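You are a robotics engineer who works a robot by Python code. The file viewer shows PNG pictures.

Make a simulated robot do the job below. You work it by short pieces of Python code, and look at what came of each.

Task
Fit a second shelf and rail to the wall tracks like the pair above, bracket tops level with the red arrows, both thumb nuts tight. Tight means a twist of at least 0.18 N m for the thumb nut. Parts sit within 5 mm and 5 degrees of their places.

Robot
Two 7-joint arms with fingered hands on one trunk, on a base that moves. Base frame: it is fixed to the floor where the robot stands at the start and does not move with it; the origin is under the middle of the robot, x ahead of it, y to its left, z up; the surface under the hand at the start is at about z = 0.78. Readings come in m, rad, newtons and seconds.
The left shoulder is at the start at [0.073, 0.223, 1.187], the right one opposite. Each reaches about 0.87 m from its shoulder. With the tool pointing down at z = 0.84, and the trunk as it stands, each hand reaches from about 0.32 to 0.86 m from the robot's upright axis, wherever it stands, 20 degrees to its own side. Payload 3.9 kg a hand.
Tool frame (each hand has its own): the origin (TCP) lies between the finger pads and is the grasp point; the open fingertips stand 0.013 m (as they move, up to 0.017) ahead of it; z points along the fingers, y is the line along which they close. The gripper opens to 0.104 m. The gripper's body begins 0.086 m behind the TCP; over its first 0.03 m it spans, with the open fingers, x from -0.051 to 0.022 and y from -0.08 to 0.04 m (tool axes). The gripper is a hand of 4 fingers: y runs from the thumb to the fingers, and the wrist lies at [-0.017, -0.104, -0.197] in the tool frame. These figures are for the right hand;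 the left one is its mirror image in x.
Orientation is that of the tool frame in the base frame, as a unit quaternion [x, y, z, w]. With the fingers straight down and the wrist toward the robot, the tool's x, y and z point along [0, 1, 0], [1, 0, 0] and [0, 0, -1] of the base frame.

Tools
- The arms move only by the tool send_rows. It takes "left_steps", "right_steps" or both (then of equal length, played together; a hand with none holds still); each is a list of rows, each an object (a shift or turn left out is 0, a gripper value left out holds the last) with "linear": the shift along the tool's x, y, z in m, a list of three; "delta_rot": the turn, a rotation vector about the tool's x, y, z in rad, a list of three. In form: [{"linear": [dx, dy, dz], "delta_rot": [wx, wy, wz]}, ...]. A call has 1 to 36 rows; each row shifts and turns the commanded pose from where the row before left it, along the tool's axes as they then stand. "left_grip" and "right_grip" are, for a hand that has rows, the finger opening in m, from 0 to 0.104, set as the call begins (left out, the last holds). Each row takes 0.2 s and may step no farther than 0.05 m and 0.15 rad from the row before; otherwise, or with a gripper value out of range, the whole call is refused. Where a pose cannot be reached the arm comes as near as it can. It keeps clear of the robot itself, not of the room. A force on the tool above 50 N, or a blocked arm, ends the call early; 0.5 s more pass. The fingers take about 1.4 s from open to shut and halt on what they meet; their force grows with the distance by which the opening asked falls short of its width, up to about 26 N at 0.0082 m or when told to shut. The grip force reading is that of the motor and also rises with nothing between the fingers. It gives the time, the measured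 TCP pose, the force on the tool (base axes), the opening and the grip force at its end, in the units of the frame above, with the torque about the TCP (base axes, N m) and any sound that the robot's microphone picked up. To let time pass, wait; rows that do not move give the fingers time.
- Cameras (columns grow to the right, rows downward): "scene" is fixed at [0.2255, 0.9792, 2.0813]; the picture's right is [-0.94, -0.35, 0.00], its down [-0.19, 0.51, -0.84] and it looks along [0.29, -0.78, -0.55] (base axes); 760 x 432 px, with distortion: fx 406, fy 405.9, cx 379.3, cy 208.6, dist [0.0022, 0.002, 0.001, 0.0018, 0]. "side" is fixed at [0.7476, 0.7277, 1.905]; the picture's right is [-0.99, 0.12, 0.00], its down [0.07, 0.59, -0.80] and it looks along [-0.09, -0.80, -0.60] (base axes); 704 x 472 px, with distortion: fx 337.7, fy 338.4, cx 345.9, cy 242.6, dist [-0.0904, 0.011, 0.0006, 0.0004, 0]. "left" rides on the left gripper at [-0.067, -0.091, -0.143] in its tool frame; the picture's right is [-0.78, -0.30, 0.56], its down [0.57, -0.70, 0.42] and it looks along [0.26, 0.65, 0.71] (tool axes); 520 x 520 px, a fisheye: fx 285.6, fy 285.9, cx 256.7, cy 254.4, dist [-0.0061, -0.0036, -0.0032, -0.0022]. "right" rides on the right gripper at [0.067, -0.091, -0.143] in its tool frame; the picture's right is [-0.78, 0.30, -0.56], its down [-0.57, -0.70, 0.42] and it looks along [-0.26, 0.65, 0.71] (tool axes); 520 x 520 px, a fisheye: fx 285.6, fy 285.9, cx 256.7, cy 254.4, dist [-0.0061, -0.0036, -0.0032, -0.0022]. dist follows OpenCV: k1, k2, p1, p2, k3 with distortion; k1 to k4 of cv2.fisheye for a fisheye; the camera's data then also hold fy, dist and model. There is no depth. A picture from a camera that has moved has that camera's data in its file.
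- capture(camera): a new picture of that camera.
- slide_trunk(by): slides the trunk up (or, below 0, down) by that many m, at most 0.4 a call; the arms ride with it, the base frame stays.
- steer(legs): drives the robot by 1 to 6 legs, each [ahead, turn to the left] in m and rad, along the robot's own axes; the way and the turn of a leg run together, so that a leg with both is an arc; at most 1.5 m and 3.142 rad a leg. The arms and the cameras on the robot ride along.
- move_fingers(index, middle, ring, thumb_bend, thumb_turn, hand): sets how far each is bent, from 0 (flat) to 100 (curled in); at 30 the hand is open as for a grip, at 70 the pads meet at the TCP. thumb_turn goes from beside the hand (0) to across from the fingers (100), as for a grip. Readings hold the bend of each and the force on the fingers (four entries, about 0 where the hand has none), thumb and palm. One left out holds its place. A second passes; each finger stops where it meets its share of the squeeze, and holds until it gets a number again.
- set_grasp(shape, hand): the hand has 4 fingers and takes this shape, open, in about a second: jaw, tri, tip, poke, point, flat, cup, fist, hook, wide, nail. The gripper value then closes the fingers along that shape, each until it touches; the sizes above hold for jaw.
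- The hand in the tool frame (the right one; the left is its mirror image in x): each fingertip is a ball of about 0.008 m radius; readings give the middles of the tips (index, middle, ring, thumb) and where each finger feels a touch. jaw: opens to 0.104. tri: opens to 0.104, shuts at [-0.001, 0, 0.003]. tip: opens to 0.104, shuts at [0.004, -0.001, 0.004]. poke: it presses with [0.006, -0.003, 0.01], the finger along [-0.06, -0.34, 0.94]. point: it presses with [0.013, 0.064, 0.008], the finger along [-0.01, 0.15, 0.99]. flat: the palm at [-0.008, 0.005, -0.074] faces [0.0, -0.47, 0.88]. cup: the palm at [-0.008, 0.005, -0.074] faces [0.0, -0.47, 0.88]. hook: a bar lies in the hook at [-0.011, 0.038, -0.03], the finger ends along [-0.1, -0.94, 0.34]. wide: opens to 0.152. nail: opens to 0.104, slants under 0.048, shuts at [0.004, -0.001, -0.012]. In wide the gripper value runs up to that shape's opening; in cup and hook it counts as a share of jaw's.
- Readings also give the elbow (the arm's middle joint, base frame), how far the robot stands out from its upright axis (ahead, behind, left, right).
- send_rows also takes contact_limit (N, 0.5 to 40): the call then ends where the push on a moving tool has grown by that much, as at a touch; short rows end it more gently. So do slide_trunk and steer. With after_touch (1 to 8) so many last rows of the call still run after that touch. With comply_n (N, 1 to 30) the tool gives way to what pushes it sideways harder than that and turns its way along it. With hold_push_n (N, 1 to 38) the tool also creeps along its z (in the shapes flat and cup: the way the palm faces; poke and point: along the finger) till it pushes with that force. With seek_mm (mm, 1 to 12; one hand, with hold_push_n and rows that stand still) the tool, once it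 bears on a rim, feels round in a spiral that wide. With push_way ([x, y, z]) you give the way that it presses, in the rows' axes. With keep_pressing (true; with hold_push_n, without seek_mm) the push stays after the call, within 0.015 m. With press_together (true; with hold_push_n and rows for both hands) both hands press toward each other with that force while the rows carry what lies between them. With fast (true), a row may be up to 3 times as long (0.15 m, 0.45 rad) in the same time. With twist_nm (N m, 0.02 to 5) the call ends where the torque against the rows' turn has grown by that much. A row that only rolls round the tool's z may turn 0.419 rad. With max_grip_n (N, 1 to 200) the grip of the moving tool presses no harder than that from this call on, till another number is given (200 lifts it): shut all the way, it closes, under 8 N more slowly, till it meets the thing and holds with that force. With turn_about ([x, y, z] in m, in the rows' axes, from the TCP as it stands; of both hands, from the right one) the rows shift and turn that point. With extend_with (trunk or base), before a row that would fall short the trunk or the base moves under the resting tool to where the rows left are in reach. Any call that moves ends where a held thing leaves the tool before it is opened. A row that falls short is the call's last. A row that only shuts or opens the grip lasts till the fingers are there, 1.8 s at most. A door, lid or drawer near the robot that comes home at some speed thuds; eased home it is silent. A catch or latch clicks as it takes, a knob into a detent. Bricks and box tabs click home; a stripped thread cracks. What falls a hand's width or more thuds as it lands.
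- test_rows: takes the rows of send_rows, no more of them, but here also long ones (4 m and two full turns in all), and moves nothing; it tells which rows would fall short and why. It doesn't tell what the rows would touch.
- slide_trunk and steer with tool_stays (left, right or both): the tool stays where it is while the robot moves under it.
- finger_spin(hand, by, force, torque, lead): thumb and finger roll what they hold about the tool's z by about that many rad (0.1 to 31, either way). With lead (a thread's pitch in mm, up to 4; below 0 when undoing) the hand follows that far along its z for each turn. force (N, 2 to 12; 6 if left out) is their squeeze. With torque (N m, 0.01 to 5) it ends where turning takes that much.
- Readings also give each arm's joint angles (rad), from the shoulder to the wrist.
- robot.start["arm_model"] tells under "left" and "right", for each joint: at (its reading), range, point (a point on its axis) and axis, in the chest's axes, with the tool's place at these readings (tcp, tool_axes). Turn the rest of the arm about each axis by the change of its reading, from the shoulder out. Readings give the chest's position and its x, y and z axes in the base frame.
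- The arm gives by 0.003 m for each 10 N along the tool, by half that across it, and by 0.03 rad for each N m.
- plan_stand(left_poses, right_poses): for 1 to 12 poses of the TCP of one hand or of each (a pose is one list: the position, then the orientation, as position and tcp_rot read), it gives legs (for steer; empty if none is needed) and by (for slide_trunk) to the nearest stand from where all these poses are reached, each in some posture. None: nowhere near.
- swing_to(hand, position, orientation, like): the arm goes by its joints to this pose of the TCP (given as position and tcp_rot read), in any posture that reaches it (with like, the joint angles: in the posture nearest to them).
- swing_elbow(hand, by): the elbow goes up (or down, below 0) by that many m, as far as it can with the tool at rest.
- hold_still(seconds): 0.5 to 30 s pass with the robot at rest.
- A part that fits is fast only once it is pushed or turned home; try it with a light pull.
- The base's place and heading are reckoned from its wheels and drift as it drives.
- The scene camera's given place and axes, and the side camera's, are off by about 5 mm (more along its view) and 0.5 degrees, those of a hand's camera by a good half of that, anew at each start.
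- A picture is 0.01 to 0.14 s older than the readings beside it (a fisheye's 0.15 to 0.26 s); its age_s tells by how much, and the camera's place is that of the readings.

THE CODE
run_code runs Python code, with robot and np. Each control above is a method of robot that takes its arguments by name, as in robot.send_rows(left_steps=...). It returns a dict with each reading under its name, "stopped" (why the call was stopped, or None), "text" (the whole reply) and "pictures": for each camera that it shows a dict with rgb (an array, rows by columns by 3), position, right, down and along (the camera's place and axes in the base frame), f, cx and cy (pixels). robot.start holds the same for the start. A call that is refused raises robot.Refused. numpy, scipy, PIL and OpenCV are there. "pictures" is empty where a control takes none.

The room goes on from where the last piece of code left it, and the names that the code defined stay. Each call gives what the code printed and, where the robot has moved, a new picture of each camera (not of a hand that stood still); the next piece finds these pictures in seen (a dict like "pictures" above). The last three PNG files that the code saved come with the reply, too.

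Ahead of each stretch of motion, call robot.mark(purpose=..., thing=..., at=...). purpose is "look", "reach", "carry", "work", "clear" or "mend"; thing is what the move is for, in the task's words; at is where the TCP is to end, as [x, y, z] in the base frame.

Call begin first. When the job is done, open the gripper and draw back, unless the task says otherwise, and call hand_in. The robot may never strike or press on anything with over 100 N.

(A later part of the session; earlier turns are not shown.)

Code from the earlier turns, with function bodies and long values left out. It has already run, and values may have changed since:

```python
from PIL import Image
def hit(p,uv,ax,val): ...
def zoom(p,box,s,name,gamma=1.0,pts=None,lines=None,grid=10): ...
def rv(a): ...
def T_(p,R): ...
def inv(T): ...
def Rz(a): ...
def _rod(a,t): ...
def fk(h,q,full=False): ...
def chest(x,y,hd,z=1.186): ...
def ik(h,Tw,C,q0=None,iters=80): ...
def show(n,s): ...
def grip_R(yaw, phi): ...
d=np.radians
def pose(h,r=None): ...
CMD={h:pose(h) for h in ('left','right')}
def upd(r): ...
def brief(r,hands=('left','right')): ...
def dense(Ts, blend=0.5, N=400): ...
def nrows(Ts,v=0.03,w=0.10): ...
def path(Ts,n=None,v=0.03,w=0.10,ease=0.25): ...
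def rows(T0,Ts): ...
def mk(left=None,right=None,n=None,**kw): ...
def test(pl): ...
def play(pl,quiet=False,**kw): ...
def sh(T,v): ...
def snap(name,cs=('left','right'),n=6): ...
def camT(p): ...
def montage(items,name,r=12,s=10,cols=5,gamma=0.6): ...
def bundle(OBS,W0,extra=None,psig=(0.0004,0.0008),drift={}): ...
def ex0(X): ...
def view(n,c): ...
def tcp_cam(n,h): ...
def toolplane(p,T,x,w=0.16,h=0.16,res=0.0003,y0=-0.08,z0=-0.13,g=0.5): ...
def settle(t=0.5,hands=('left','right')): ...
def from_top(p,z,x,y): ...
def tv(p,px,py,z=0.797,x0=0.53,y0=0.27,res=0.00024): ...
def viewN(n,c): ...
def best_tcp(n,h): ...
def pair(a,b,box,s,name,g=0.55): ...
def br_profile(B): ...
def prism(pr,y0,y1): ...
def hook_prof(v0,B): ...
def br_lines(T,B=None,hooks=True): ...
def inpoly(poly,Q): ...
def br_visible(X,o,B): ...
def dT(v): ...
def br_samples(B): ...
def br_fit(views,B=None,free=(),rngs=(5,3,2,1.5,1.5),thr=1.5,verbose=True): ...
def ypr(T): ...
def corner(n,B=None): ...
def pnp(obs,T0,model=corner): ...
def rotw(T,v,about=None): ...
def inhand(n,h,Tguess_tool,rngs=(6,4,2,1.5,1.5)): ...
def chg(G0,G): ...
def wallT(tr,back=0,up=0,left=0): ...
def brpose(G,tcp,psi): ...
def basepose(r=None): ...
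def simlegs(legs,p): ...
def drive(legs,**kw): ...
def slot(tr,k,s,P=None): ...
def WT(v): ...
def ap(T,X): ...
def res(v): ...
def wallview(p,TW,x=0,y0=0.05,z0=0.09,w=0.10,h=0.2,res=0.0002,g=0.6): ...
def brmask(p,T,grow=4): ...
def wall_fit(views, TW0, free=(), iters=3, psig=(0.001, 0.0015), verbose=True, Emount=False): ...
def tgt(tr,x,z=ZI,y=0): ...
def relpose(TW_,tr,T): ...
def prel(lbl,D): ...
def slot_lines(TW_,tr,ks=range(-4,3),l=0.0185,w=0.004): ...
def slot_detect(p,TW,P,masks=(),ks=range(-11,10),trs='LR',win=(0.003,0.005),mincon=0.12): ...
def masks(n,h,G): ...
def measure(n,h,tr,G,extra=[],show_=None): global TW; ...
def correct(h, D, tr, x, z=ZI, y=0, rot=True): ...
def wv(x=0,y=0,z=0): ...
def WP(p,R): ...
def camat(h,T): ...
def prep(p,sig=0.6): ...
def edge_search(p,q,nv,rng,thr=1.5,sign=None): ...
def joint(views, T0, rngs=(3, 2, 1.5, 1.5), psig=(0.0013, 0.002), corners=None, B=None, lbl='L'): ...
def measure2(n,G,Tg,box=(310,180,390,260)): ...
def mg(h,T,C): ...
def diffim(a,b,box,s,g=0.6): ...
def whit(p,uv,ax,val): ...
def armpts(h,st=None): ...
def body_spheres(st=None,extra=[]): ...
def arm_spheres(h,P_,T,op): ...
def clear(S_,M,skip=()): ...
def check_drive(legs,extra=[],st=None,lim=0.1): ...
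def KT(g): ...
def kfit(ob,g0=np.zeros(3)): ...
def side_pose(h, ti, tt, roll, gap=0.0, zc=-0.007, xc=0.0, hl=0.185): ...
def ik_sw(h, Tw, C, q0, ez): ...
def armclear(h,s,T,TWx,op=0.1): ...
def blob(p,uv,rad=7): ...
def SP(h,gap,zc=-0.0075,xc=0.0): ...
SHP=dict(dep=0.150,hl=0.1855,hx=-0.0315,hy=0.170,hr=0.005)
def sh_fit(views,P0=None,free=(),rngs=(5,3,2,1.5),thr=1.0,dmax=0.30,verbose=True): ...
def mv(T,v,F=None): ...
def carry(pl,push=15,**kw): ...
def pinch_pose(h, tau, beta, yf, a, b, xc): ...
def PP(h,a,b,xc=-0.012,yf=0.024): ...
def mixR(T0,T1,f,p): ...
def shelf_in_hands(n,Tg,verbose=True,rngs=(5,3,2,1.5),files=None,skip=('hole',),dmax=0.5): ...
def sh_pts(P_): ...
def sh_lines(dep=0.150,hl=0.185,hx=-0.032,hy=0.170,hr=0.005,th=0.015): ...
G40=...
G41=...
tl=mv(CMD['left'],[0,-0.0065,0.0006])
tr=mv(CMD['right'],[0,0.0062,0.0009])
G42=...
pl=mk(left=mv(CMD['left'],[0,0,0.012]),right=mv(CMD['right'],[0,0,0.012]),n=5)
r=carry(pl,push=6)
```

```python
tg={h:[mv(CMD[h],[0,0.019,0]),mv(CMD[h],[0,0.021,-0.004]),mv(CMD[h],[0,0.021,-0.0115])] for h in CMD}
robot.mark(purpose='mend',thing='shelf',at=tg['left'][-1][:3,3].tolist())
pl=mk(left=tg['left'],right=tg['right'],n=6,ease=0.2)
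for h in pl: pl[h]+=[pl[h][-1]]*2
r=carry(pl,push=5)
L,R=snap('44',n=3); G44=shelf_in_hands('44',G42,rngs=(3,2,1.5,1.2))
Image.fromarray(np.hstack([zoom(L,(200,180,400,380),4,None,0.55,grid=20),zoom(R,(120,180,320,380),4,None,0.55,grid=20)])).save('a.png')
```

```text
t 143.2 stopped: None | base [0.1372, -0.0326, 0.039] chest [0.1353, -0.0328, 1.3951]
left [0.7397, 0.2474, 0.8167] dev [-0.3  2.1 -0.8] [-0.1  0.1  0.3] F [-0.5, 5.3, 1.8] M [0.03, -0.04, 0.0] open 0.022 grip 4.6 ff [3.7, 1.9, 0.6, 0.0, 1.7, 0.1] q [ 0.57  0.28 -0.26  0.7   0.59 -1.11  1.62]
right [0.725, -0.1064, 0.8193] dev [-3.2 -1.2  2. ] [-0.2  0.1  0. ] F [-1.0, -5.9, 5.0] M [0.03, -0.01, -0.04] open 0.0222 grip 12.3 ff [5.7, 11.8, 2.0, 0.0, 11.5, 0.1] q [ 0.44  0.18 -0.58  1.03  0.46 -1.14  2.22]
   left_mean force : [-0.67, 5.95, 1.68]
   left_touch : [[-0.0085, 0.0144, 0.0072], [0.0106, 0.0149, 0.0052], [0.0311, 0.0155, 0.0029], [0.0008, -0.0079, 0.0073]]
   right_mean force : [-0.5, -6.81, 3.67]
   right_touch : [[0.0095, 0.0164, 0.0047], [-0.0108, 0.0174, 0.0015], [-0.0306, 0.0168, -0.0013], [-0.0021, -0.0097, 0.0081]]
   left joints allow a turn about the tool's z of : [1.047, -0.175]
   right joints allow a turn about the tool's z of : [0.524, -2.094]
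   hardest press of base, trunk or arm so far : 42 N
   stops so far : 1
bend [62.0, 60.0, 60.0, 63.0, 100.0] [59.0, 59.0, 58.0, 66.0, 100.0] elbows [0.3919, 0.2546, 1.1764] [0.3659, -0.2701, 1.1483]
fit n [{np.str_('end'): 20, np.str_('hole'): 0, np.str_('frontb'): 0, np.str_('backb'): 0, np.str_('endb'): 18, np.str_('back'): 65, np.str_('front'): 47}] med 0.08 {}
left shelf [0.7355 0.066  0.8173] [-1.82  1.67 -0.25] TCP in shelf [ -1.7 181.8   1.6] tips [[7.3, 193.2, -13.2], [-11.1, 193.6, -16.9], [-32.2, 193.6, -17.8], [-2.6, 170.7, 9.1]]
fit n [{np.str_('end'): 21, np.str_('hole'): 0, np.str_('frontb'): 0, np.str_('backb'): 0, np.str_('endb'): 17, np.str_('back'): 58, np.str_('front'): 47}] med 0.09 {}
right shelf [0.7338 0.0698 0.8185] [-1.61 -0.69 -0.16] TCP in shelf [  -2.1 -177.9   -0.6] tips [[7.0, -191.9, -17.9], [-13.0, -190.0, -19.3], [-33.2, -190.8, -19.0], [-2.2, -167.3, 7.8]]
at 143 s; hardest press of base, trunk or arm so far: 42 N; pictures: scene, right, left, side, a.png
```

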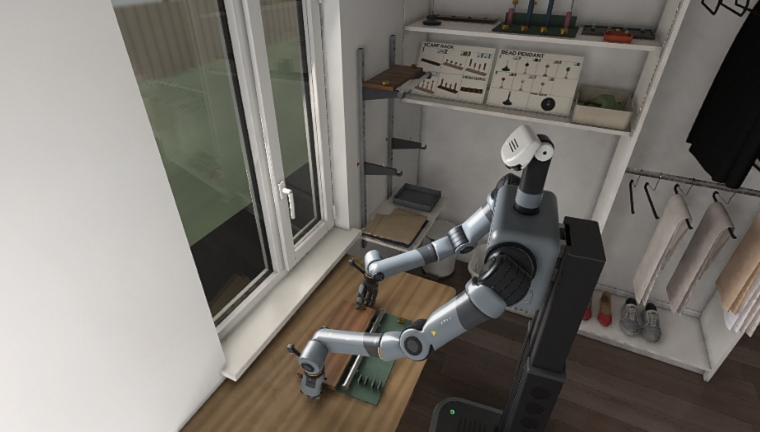

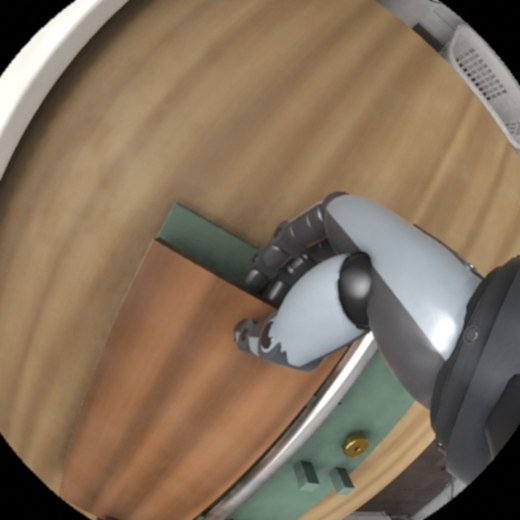

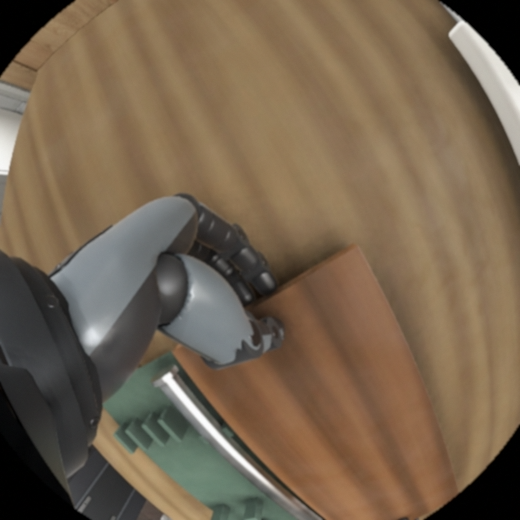

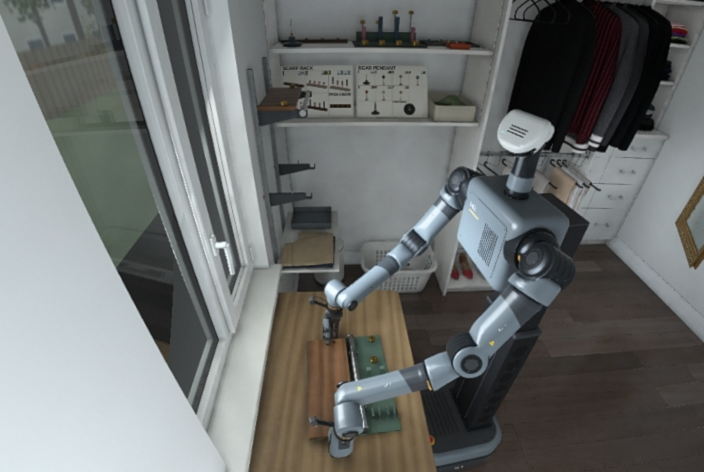

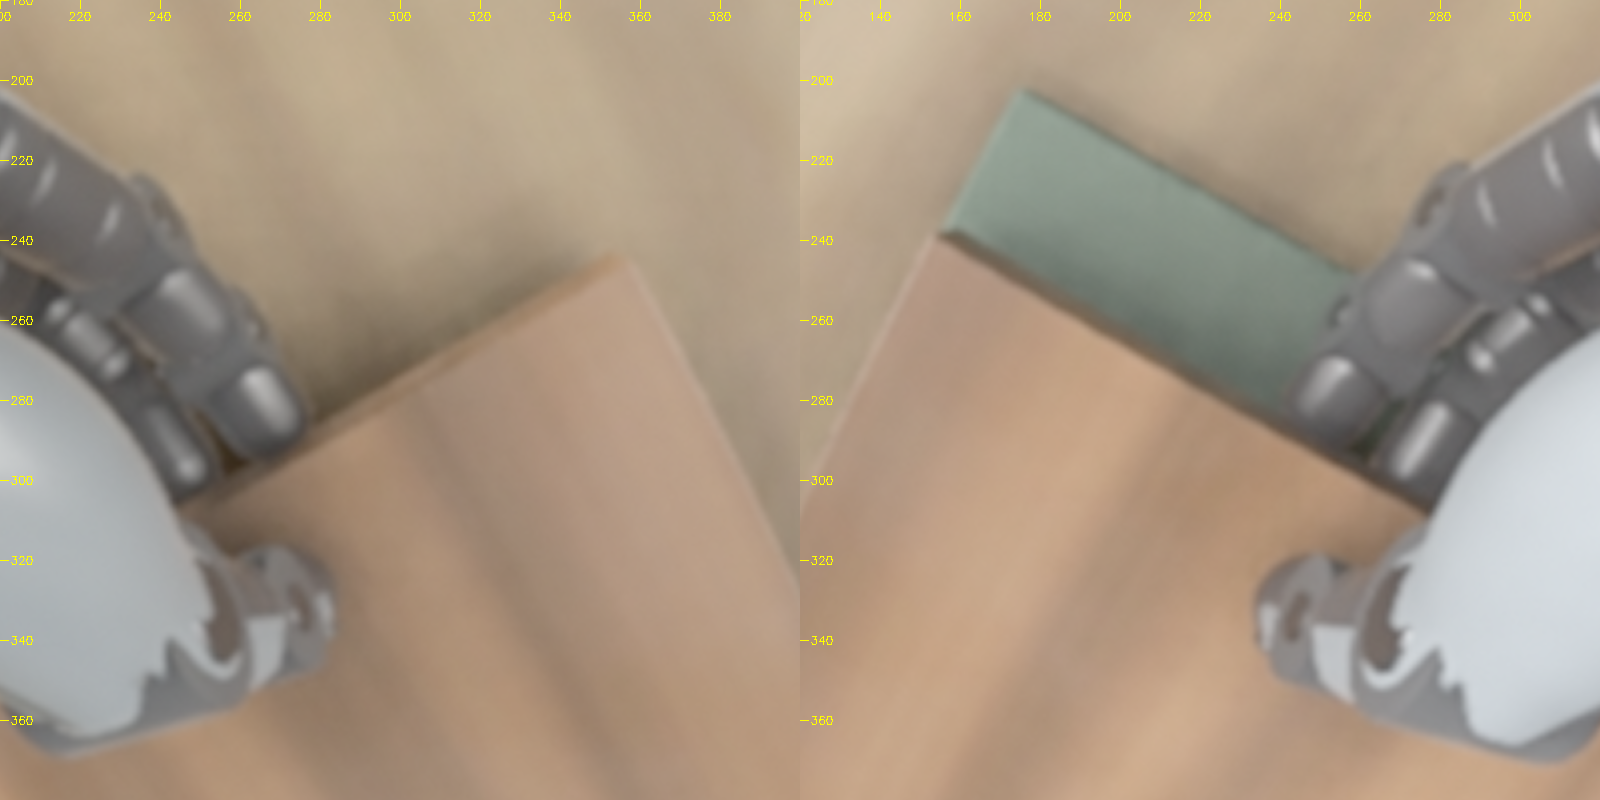

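```python
for h in CMD: CMD[h][:3,3]=pose(h)[:3,3]
T0=CMD['left']; ls=[mv(T0,[0,0.001,0]),mv(T0,[0.005,0.004,-0.002]),mv(T0,[0.012,0.003,-0.0048]),mv(T0,[0.014,-0.003,-0.005]),mv(T0,[0.014,-0.0075,-0.005]),mv(T0,[0.014,-0.0095,-0.005])]
rs=[mv(CMD['right'],[0,-0.001,0.0012])]*6
robot.mark(purpose='mend',thing='shelf',at=ls[-1][:3,3].tolist())
r=play({'left':ls+[ls[-1]],'right':rs+[rs[-1]]},left_grip=0.034)
print(r['left_fingertips'])
L,R=snap('45',n=3); G45=shelf_in_hands('45',{h:inv(tcp_cam('44',h)@inv(G44[h]))@tcp_cam('45',h) for h in CMD},rngs=(4,2.5,1.5,1.2),files=('a.png','b.png'))
```

```text
t 145.1 stopped: None | base [0.1372, -0.0326, 0.039] chest [0.1362, -0.0318, 1.3965]
left [0.7547, 0.2403, 0.8129] dev [1.3 2.8 1.2] [-0.4  0.4  0.5] F [-0.3, 7.3, 4.4] M [0.25, 0.06, -0.09] open 0.0363 grip 0.1 ff [0.6, 8.2, 0.0, 0.0, 0.1, 0.1] q [ 0.7   0.24 -0.3   0.48  0.63 -1.03  1.59]
right [0.7257, -0.105, 0.8195] dev [ 0.7  2.4 -1. ] [-0.2  0.2 -0.1] F [-0.6, -3.9, 3.9] M [-0.04, 0.01, 0.04] open 0.0194 grip 4.5 ff [0.5, 2.1, 0.3, 0.0, 2.6, 0.0] q [ 0.44  0.2  -0.61  1.04  0.48 -1.14  2.24]
   left_touch : [[-0.0103, 0.0221, -0.0039], [0.0164, 0.0235, 0.0121], None, None]
   right_touch : [[0.0079, 0.0123, 0.0077], [-0.0125, 0.0156, 0.0084], [-0.0326, 0.0163, 0.0043], [-0.0013, -0.0038, 0.0064]]
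   left joints allow a turn about the tool's z of : [1.047, 0.0]
   right joints allow a turn about the tool's z of : [0.524, -2.094]
   hardest press of base, trunk or arm so far : 42 N
   stops so far : 1
[[-0.0096, 0.0251, 0.0041], [0.01, 0.0265, 0.0033], [0.0315, 0.0248, 0.0006], [-0.0001, -0.0262, 0.0013]]
fit n [{np.str_('end'): 0, np.str_('hole'): 0, np.str_('frontb'): 0, np.str_('backb'): 0, np.str_('endb'): 1, np.str_('back'): 67, np.str_('front'): 45}] med 0.07 {}
left shelf [0.7355 0.0648 0.8147] [-1.98  1.96  0.05] TCP in shelf [ 12.4 175.9  -1.6] tips [[23.2, 191.8, -20.8], [3.7, 191.5, -23.8], [-18.0, 190.1, -23.6], [12.0, 156.3, 15.9]]
fit n [{np.str_('end'): 1, np.str_('hole'): 0, np.str_('frontb'): 0, np.str_('backb'): 0, np.str_('endb'): 17, np.str_('back'): 46, np.str_('front'): 46}] med 0.06 {}
right shelf [0.7327 0.0697 0.8213] [-1.52 -4.68 -0.14] TCP in shelf [  -1.9 -175.9   -3.2] tips [[5.4, -187.8, -17.9], [-14.4, -187.1, -20.5], [-34.1, -188.0, -18.0], [-2.5, -169.2, 2.7]]
at 145 s; hardest press of base, trunk or arm so far: 42 N; pictures: scene, left, side, a.png, b.png
```

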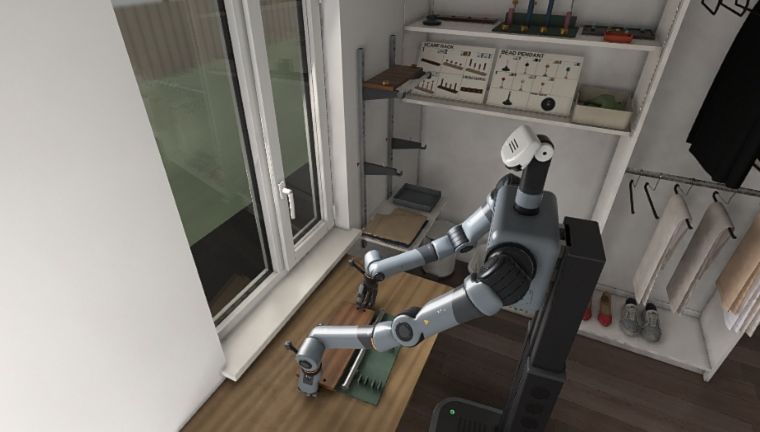

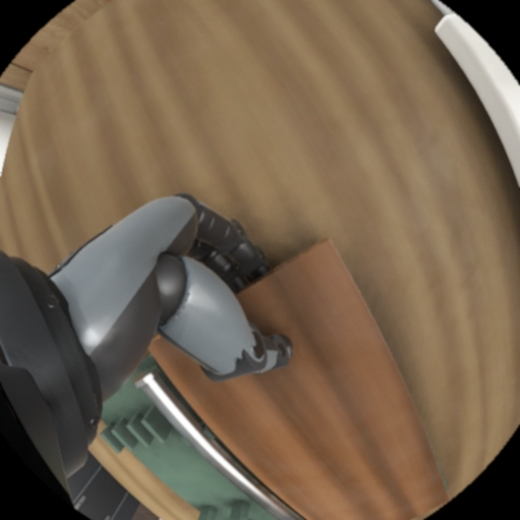

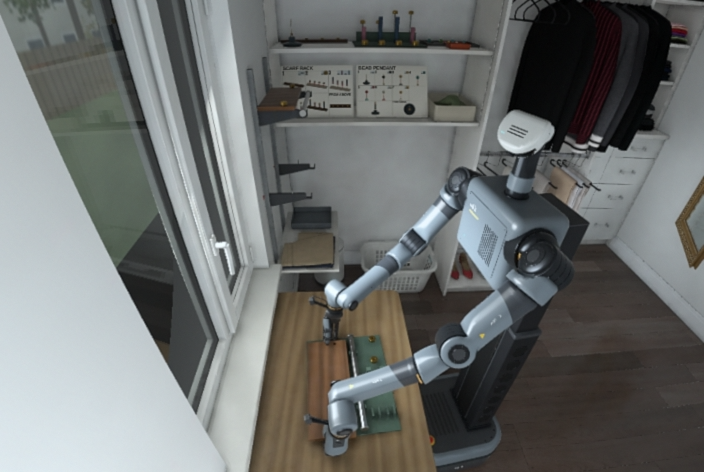

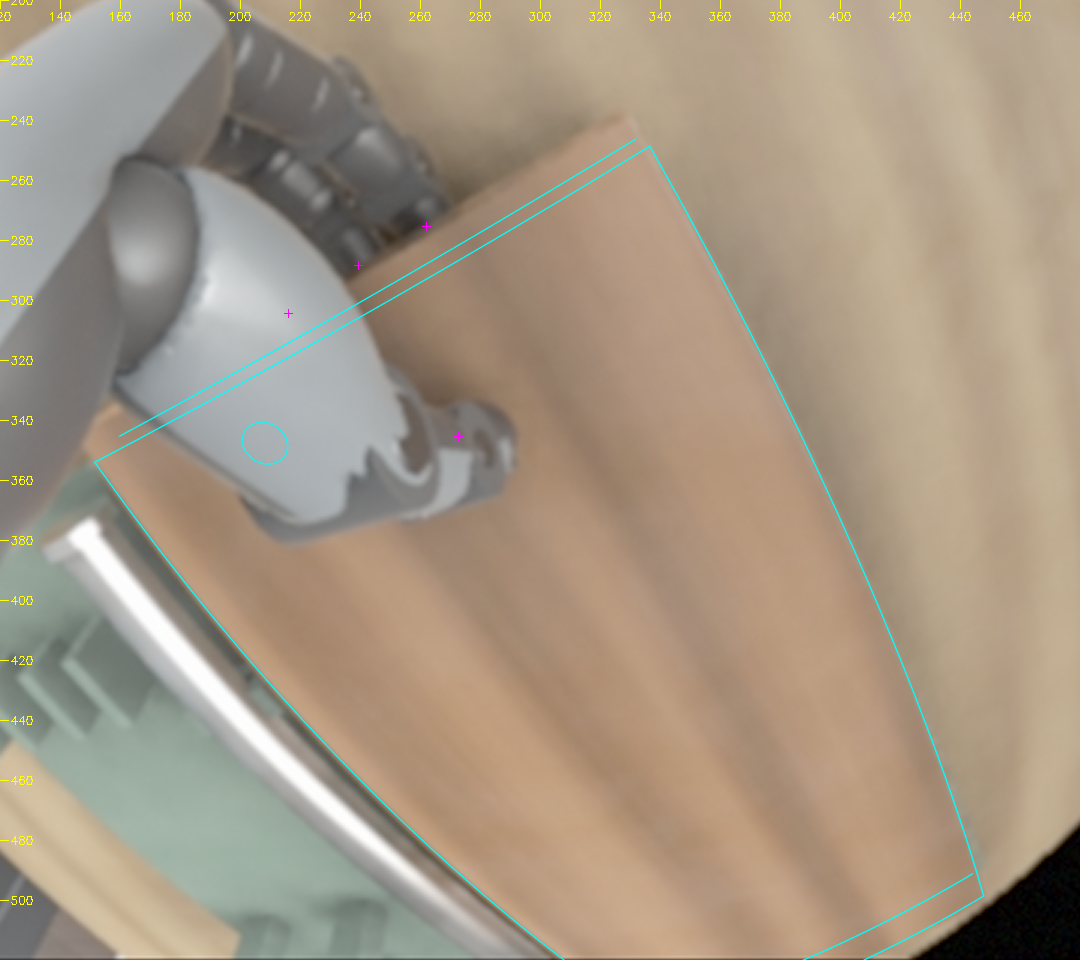

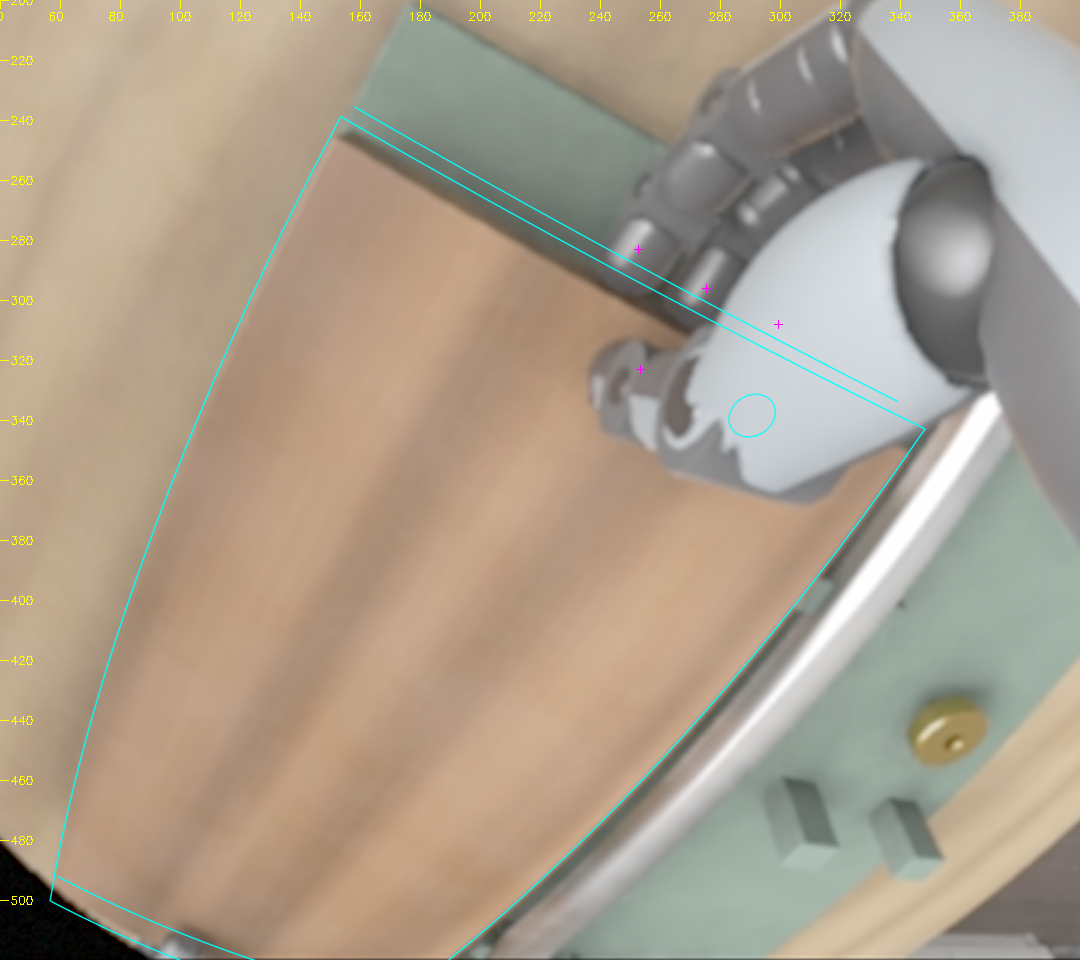

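```python
Tg={'left':T_([0,-0.0072,0],np.eye(3))@G45['left'],'right':T_([0,-0.0065,0.0015],np.eye(3))@G44['right']}
G45=shelf_in_hands('45',Tg,rngs=(2.5,1.5,1.2),files=('a.png','b.png'))
```

```text
fit n [{np.str_('end'): 10, np.str_('hole'): 0, np.str_('frontb'): 0, np.str_('backb'): 0, np.str_('endb'): 10, np.str_('back'): 68, np.str_('front'): 45}] med 0.08 {}
left shelf [0.7357 0.0726 0.8151] [-1.97  1.58  0.04] TCP in shelf [ 12.5 168.1  -2. ] tips [[23.1, 184.0, -21.3], [3.7, 183.7, -24.2], [-18.0, 182.4, -23.8], [12.2, 148.5, 15.5]]
fit n [{np.str_('end'): 1, np.str_('hole'): 0, np.str_('frontb'): 0, np.str_('backb'): 0, np.str_('endb'): 21, np.str_('back'): 57, np.str_('front'): 45}] med 0.05 {}
right shelf [0.7339 0.0804 0.8169] [-1.85 -0.58  0.34] TCP in shelf [  -1.5 -186.5    2.6] tips [[7.0, -198.5, -11.5], [-12.7, -198.0, -15.5], [-32.4, -198.9, -14.4], [-2.5, -179.8, 8.3]]
at 145 s; hardest press of base, trunk or arm so far: 42 N; pictures: a.png, b.png
```

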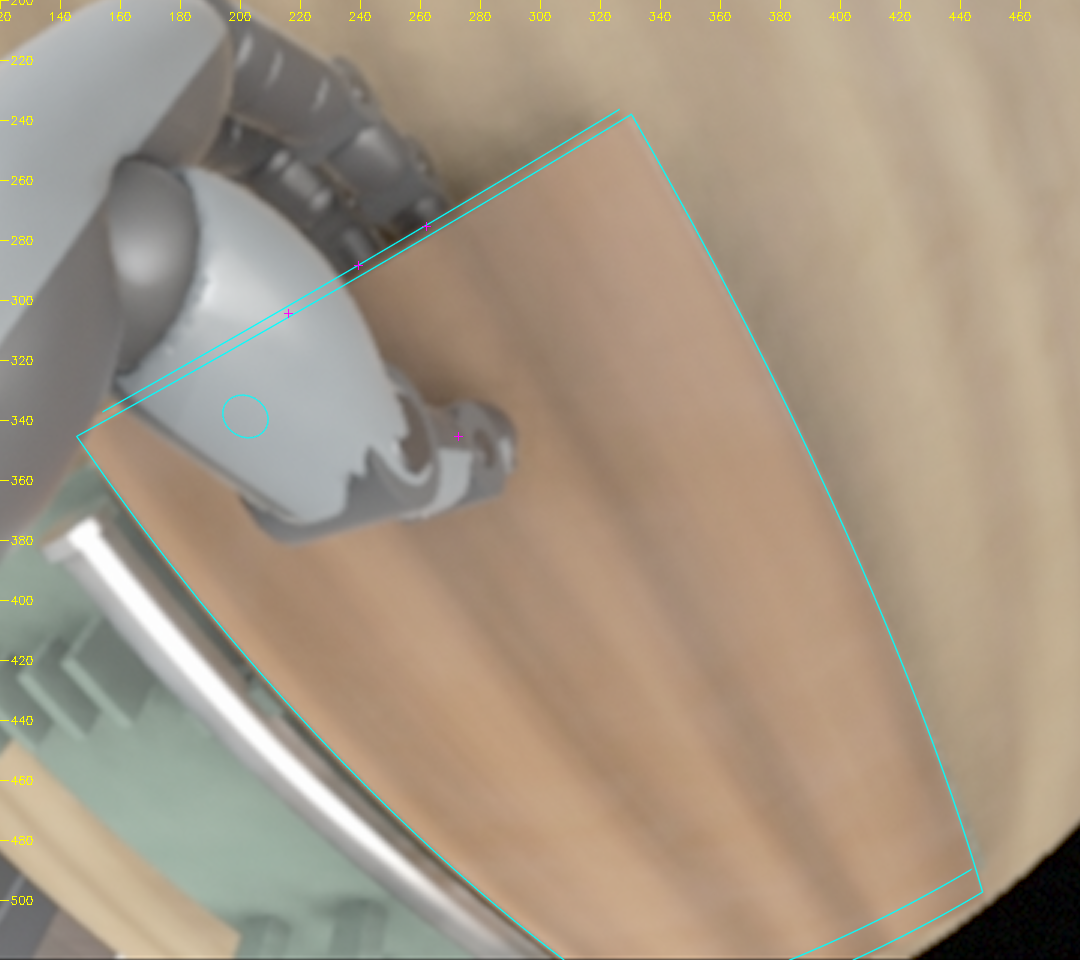

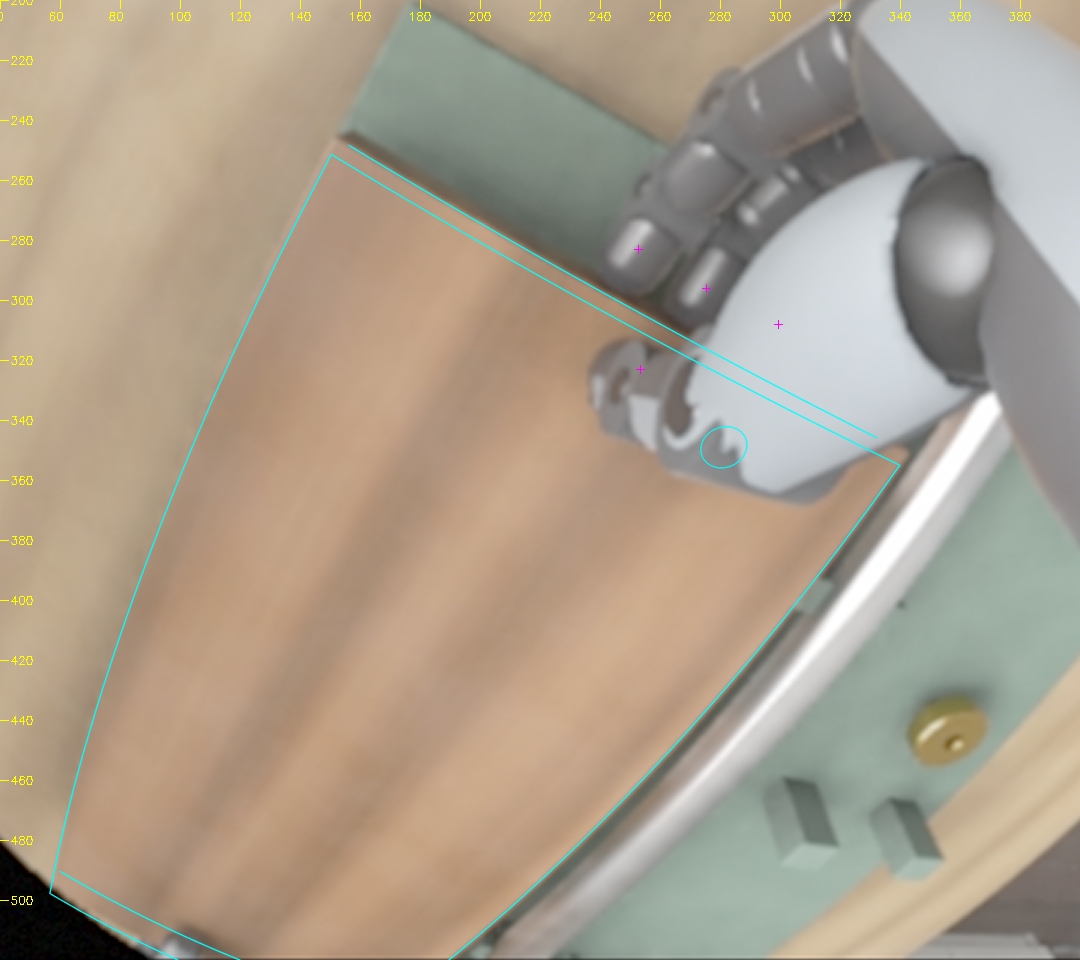

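```python
G45['right']=T_([0,0.0037,0],np.eye(3))@G45['right']
Shr=tcp_cam('45','right')@inv(G45['right'])
for uv in[(177,199),(215,222),(255,245)]: print('mat edge in shelf frame',(ap(inv(Shr),[hit(R,uv,2,0.7853)])[0]*1e3).round(1))
tl=mv(CMD['left'],[0,0.0025,0.0005]); tr=mv(CMD['right'],[0,-0.012,0.003])
robot.mark(purpose='mend',thing='shelf',at=tl[:3,3].tolist())
pl=mk(left=tl,right=tr,n=3,ease=0)
r=play(pl,right_grip=0.034,quiet=True)
r=play({'left':[CMD['left']]*5},left_grip=0.0,max_grip_n=15); brief(r,['right'])
print(r['left_fingertips'],r['left_bend'])
L,R=snap('46',n=3)
Tg={h:inv(tcp_cam('45',h)@inv(G45[h]))@tcp_cam('46',h) for h in CMD}
G46=shelf_in_hands('46',Tg,rngs=(2.5,1.5,1.2),files=('a.png','b.png'))
```

```text
mat edge in shelf frame [  81.6 -216.5  -31.1]
mat edge in shelf frame [  49.3 -216.2  -30.8]
mat edge in shelf frame [  16.1 -216.9  -30.5]
t 148.2 stopped: None | base [0.1372, -0.0326, 0.039] chest [0.1373, -0.0301, 1.3961]
left [0.7543, 0.2404, 0.813] dev [0.8 0.4 0.8] [-0.1  0.2  0.3] F [-0.4, 6.1, 3.4] M [0.05, 0.03, -0.09] open 0.027 grip 15.4 ff [7.1, 10.4, 2.1, 0.0, 9.7, 0.0] q [ 0.7   0.24 -0.29  0.47  0.64 -1.02  1.57]
   left_mean force : [-0.35, 5.24, 3.36]
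   left_touch : [[-0.0095, 0.0204, -0.0042], [0.0155, 0.0223, 0.0126], [0.0309, 0.0149, -0.0044], [0.0003, -0.0154, 0.0072]]
   right_mean force : [-0.12, -0.01, -0.03]
   left joints allow a turn about the tool's z of : [1.047, 0.0]
   hardest press of base, trunk or arm so far : 42 N
   stops so far : 1
t 148.2 stopped: None | base [0.1372, -0.0326, 0.039] chest [0.1373, -0.0301, 1.3961]
right [0.7263, -0.1164, 0.822] dev [ 1.7  3.  -1.5] [-0.1  0.   0.1] F [0.4, 0.6, 0.1] M [0.01, -0.02, 0.01] open 0.0347 grip 0.0 ff [0.0, 0.0, 0.1, 0.0, 0.0, 0.0] q [ 0.43  0.22 -0.59  1.07  0.49 -1.15  2.22]
   left_mean force : [-0.35, 5.24, 3.36]
   left_touch : [[-0.0095, 0.0204, -0.0042], [0.0155, 0.0223, 0.0126], [0.0309, 0.0149, -0.0044], [0.0003, -0.0154, 0.0072]]
   right_mean force : [-0.12, -0.01, -0.03]
   left joints allow a turn about the tool's z of : [1.047, 0.0]
   hardest press of base, trunk or arm so far : 42 N
   stops so far : 1
[[-0.0092, 0.021, 0.0033], [0.0106, 0.0241, 0.0036], [0.0304, 0.0186, 0.0005], [0.0004, -0.0183, 0.0018]] [60.0, 57.0, 62.0, 60.0, 100.0]
fit n [{np.str_('end'): 12, np.str_('hole'): 0, np.str_('frontb'): 0, np.str_('backb'): 0, np.str_('endb'): 11, np.str_('back'): 67, np.str_('front'): 46}] med 0.09 {}
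left shelf [0.7368 0.0722 0.816 ] [-1.95  1.18  0.09] TCP in shelf [ 12.5 170.   -3.6] tips [[22.5, 183.4, -19.7], [3.0, 183.5, -24.4], [-17.2, 179.9, -20.8], [12.0, 155.7, 8.0]]
fit n [{np.str_('end'): 20, np.str_('hole'): 0, np.str_('frontb'): 0, np.str_('backb'): 0, np.str_('endb'): 21, np.str_('back'): 57, np.str_('front'): 42}] med 0.09 {}
right shelf [0.7345 0.0756 0.8166] [-1.85 -1.    0.18] TCP in shelf [  -1.2 -194.3    3.4] tips [[7.4, -209.7, -17.2], [-11.7, -207.9, -18.1], [-33.5, -208.5, -16.5], [-0.5, -174.7, 18.4]]
at 148 s; hardest press of base, trunk or arm so far: 42 N; pictures: scene, right, left, side, a.png, b.png
```

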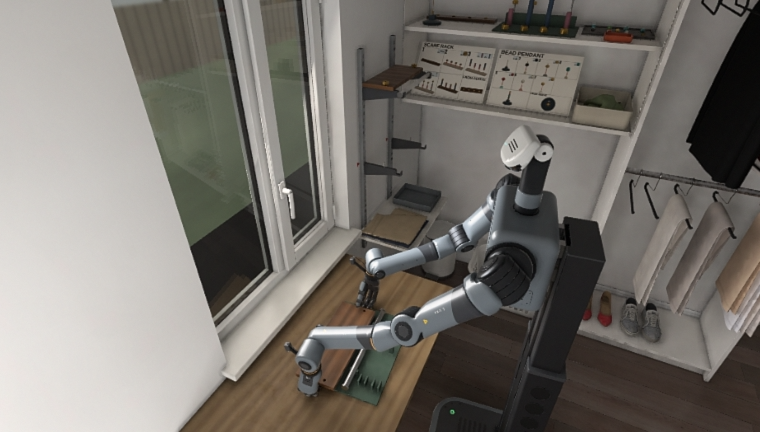

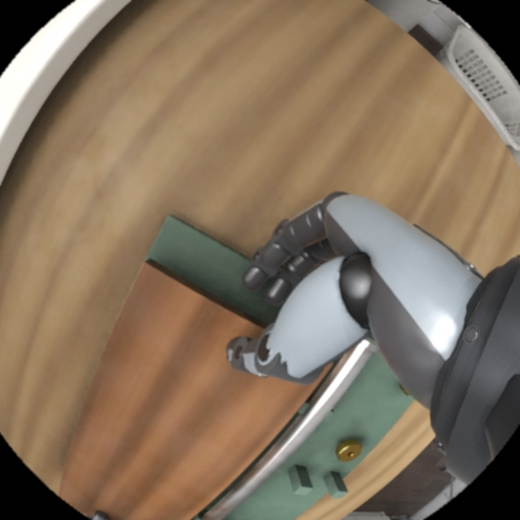

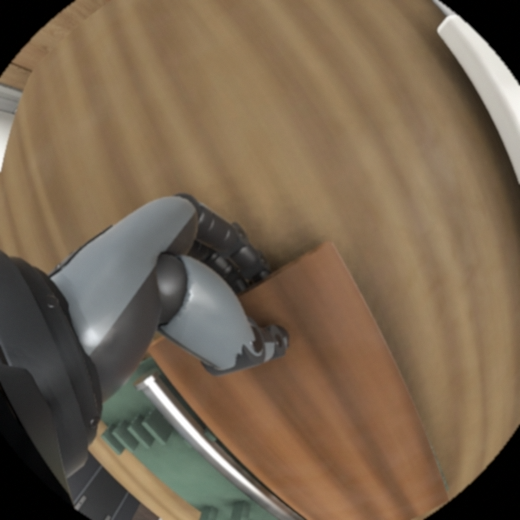

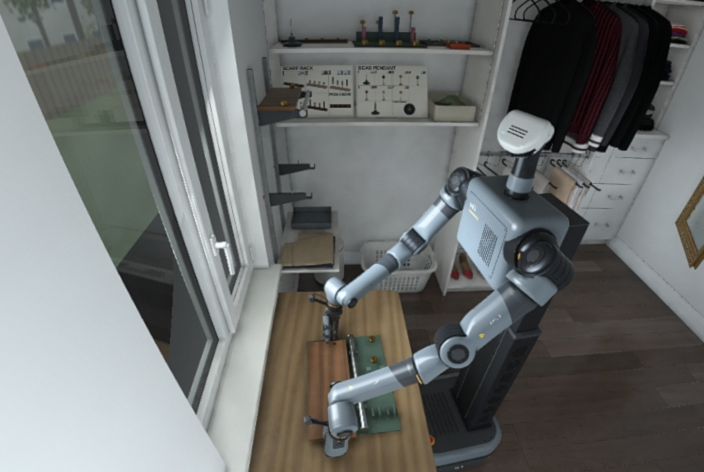

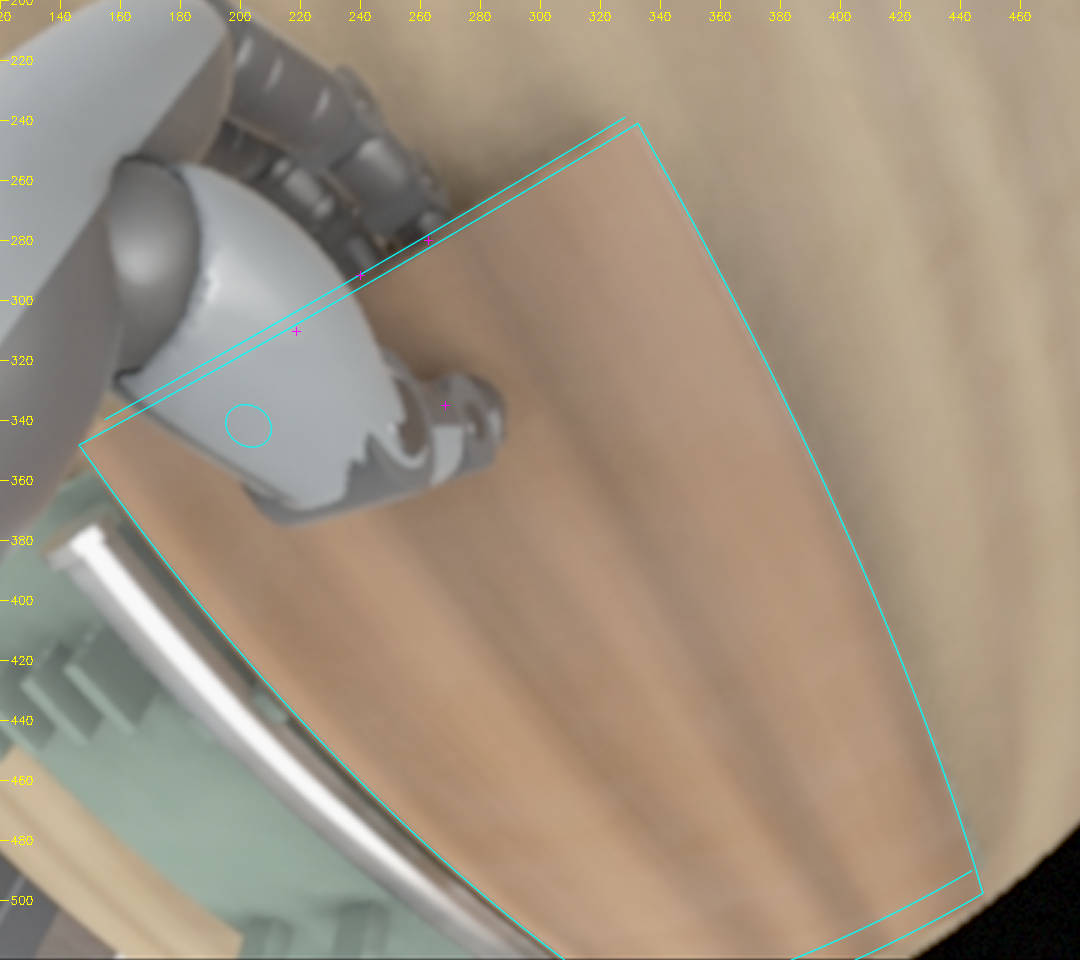

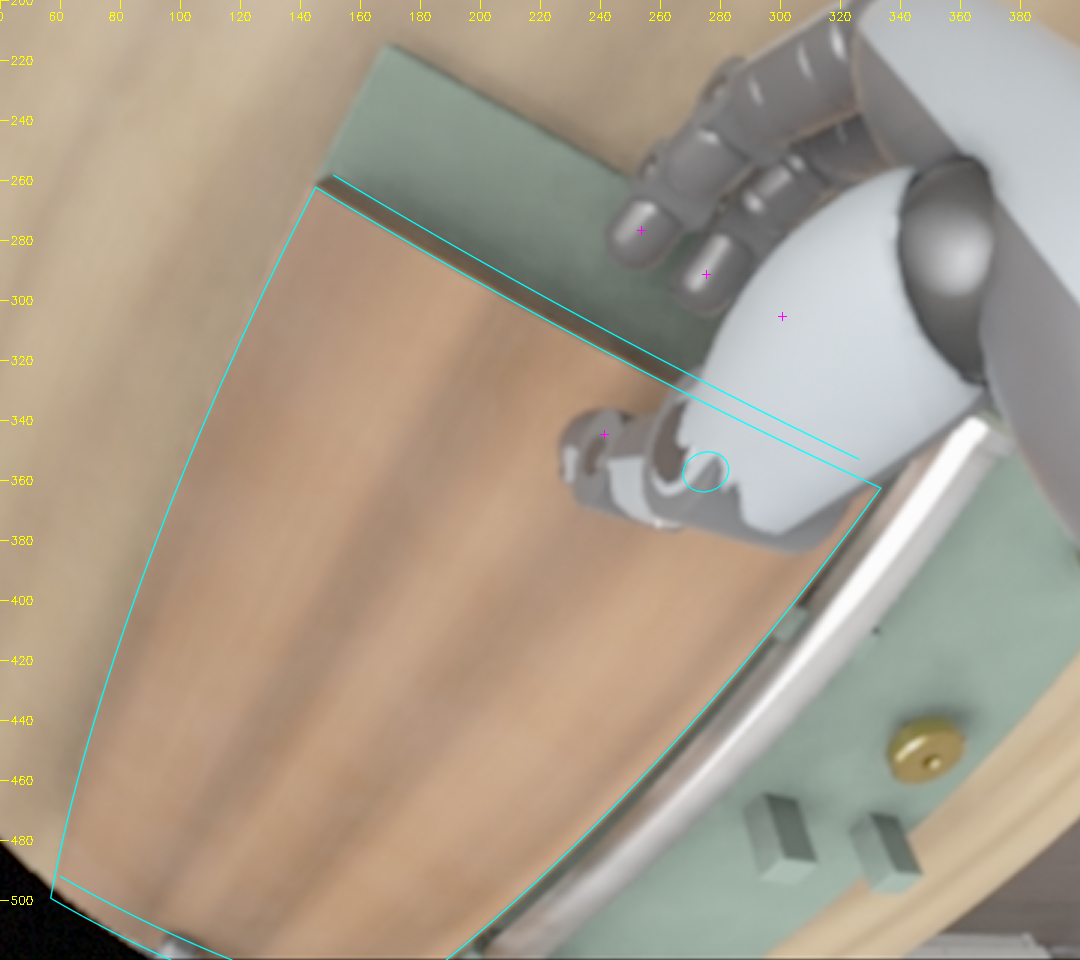

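```python
CMD['right'][:3,3]=pose('right')[:3,3]
Tl,Tr=CMD['left'],CMD['right']
ls=path([Tl,mv(Tl,[0,0.0005,0.005])],n=2,ease=0)+path([mv(Tl,[0,0.0005,0.005]),mv(Tl,[0,-0.046,0.005])],n=6,ease=0.25); ls+=[ls[-1]]*3
rs=path([Tr,mv(Tr,[0.010,-0.036,0]),mv(Tr,[0.014,-0.040,-0.0075])],n=8,ease=0.2); rs+=[rs[-1]]*3
robot.mark(purpose='mend',thing='shelf',at=ls[-1][:3,3].tolist())
r=play({'left':ls,'right':rs})
print(r['left_fingertips'],r['right_fingertips'])
L,R=snap('47',n=3)
Sg=tcp_cam('47','left')@inv(G46['left'])@inv(tcp_cam('46','left')@inv(G46['left']))
Sr=mv(tcp_cam('46','right')@inv(G46['right']),[0,-0.0455,0.001])
G47=shelf_in_hands('47',{'left':G46['left'],'right':inv(Sr)@tcp_cam('47','right')},rngs=(3,2,1.5,1.2),files=('a.png','b.png'))
```

```text
t 150.5 stopped: None | base [0.1372, -0.0326, 0.039] chest [0.1375, -0.0304, 1.3961]
left [0.7533, 0.1912, 0.8167] dev [ 1.3 -2.8 -0.5] [0.7 0.3 0.2] F [-0.8, 2.7, 2.6] M [-0.24, 0.03, -0.01] open 0.0253 grip 14.8 ff [10.3, 4.8, 2.6, 0.0, 14.3, 0.0] q [ 0.61  0.2  -0.29  0.67  0.54 -1.09  1.7 ]
right [0.7387, -0.1554, 0.8133] dev [-0.3  1.4 -1.2] [-0.1  0.   0.1] F [-0.2, -1.0, -0.3] M [-0.04, -0.02, 0.02] open 0.0347 grip 0.0 ff [0.0, 0.0, 0.0, 0.0, 0.0, 0.0] q [ 0.45  0.26 -0.56  0.99  0.55 -1.11  2.13]
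   left_mean force : [0.12, 2.97, 1.73]
   left_touch : [[-0.0099, 0.0199, -0.0037], [0.0104, 0.0148, -0.002], [0.0306, 0.0138, -0.0036], [0.0016, -0.0142, 0.0077]]
   right_mean force : [-0.23, 0.16, 0.4]
   left joints allow a turn about the tool's z of : [1.047, -0.175]
   right joints allow a turn about the tool's z of : [0.524, -1.92]
   hardest press of base, trunk or arm so far : 42 N
   stops so far : 1
[[-0.0085, 0.0196, 0.0043], [0.0106, 0.0185, 0.0037], [0.0307, 0.0179, 0.0005], [-0.0006, -0.0164, 0.0026]] [[0.0084, 0.0253, 0.005], [-0.0108, 0.0249, 0.0044], [-0.0322, 0.0244, 0.0001], [0.0001, -0.0245, 0.0032]]
fit n [{np.str_('end'): 30, np.str_('hole'): 0, np.str_('frontb'): 0, np.str_('backb'): 0, np.str_('endb'): 14, np.str_('back'): 70, np.str_('front'): 49}] med 0.16 {}
left shelf [0.7319 0.023  0.8198] [-2.23 -0.42  1.03] TCP in shelf [ 12.8 169.4  -4.9] tips [[21.7, 180.7, -21.3], [2.7, 178.4, -21.8], [-17.6, 178.2, -20.9], [13.9, 156.3, 5.3]]
fit n [{np.str_('end'): 2, np.str_('hole'): 0, np.str_('frontb'): 0, np.str_('backb'): 0, np.str_('endb'): 18, np.str_('back'): 54, np.str_('front'): 41}] med 0.12 {}
right shelf [0.7322 0.0298 0.8184] [-1.88  0.72  0.9 ] TCP in shelf [  12.4 -187.6   -2.5] tips [[21.8, -203.1, -22.6], [2.7, -201.4, -24.1], [-19.1, -202.0, -23.1], [12.7, -167.8, 12.3]]
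at 151 s; hardest press of base, trunk or arm so far: 42 N; pictures: scene, right, left, side, a.png, b.png
```

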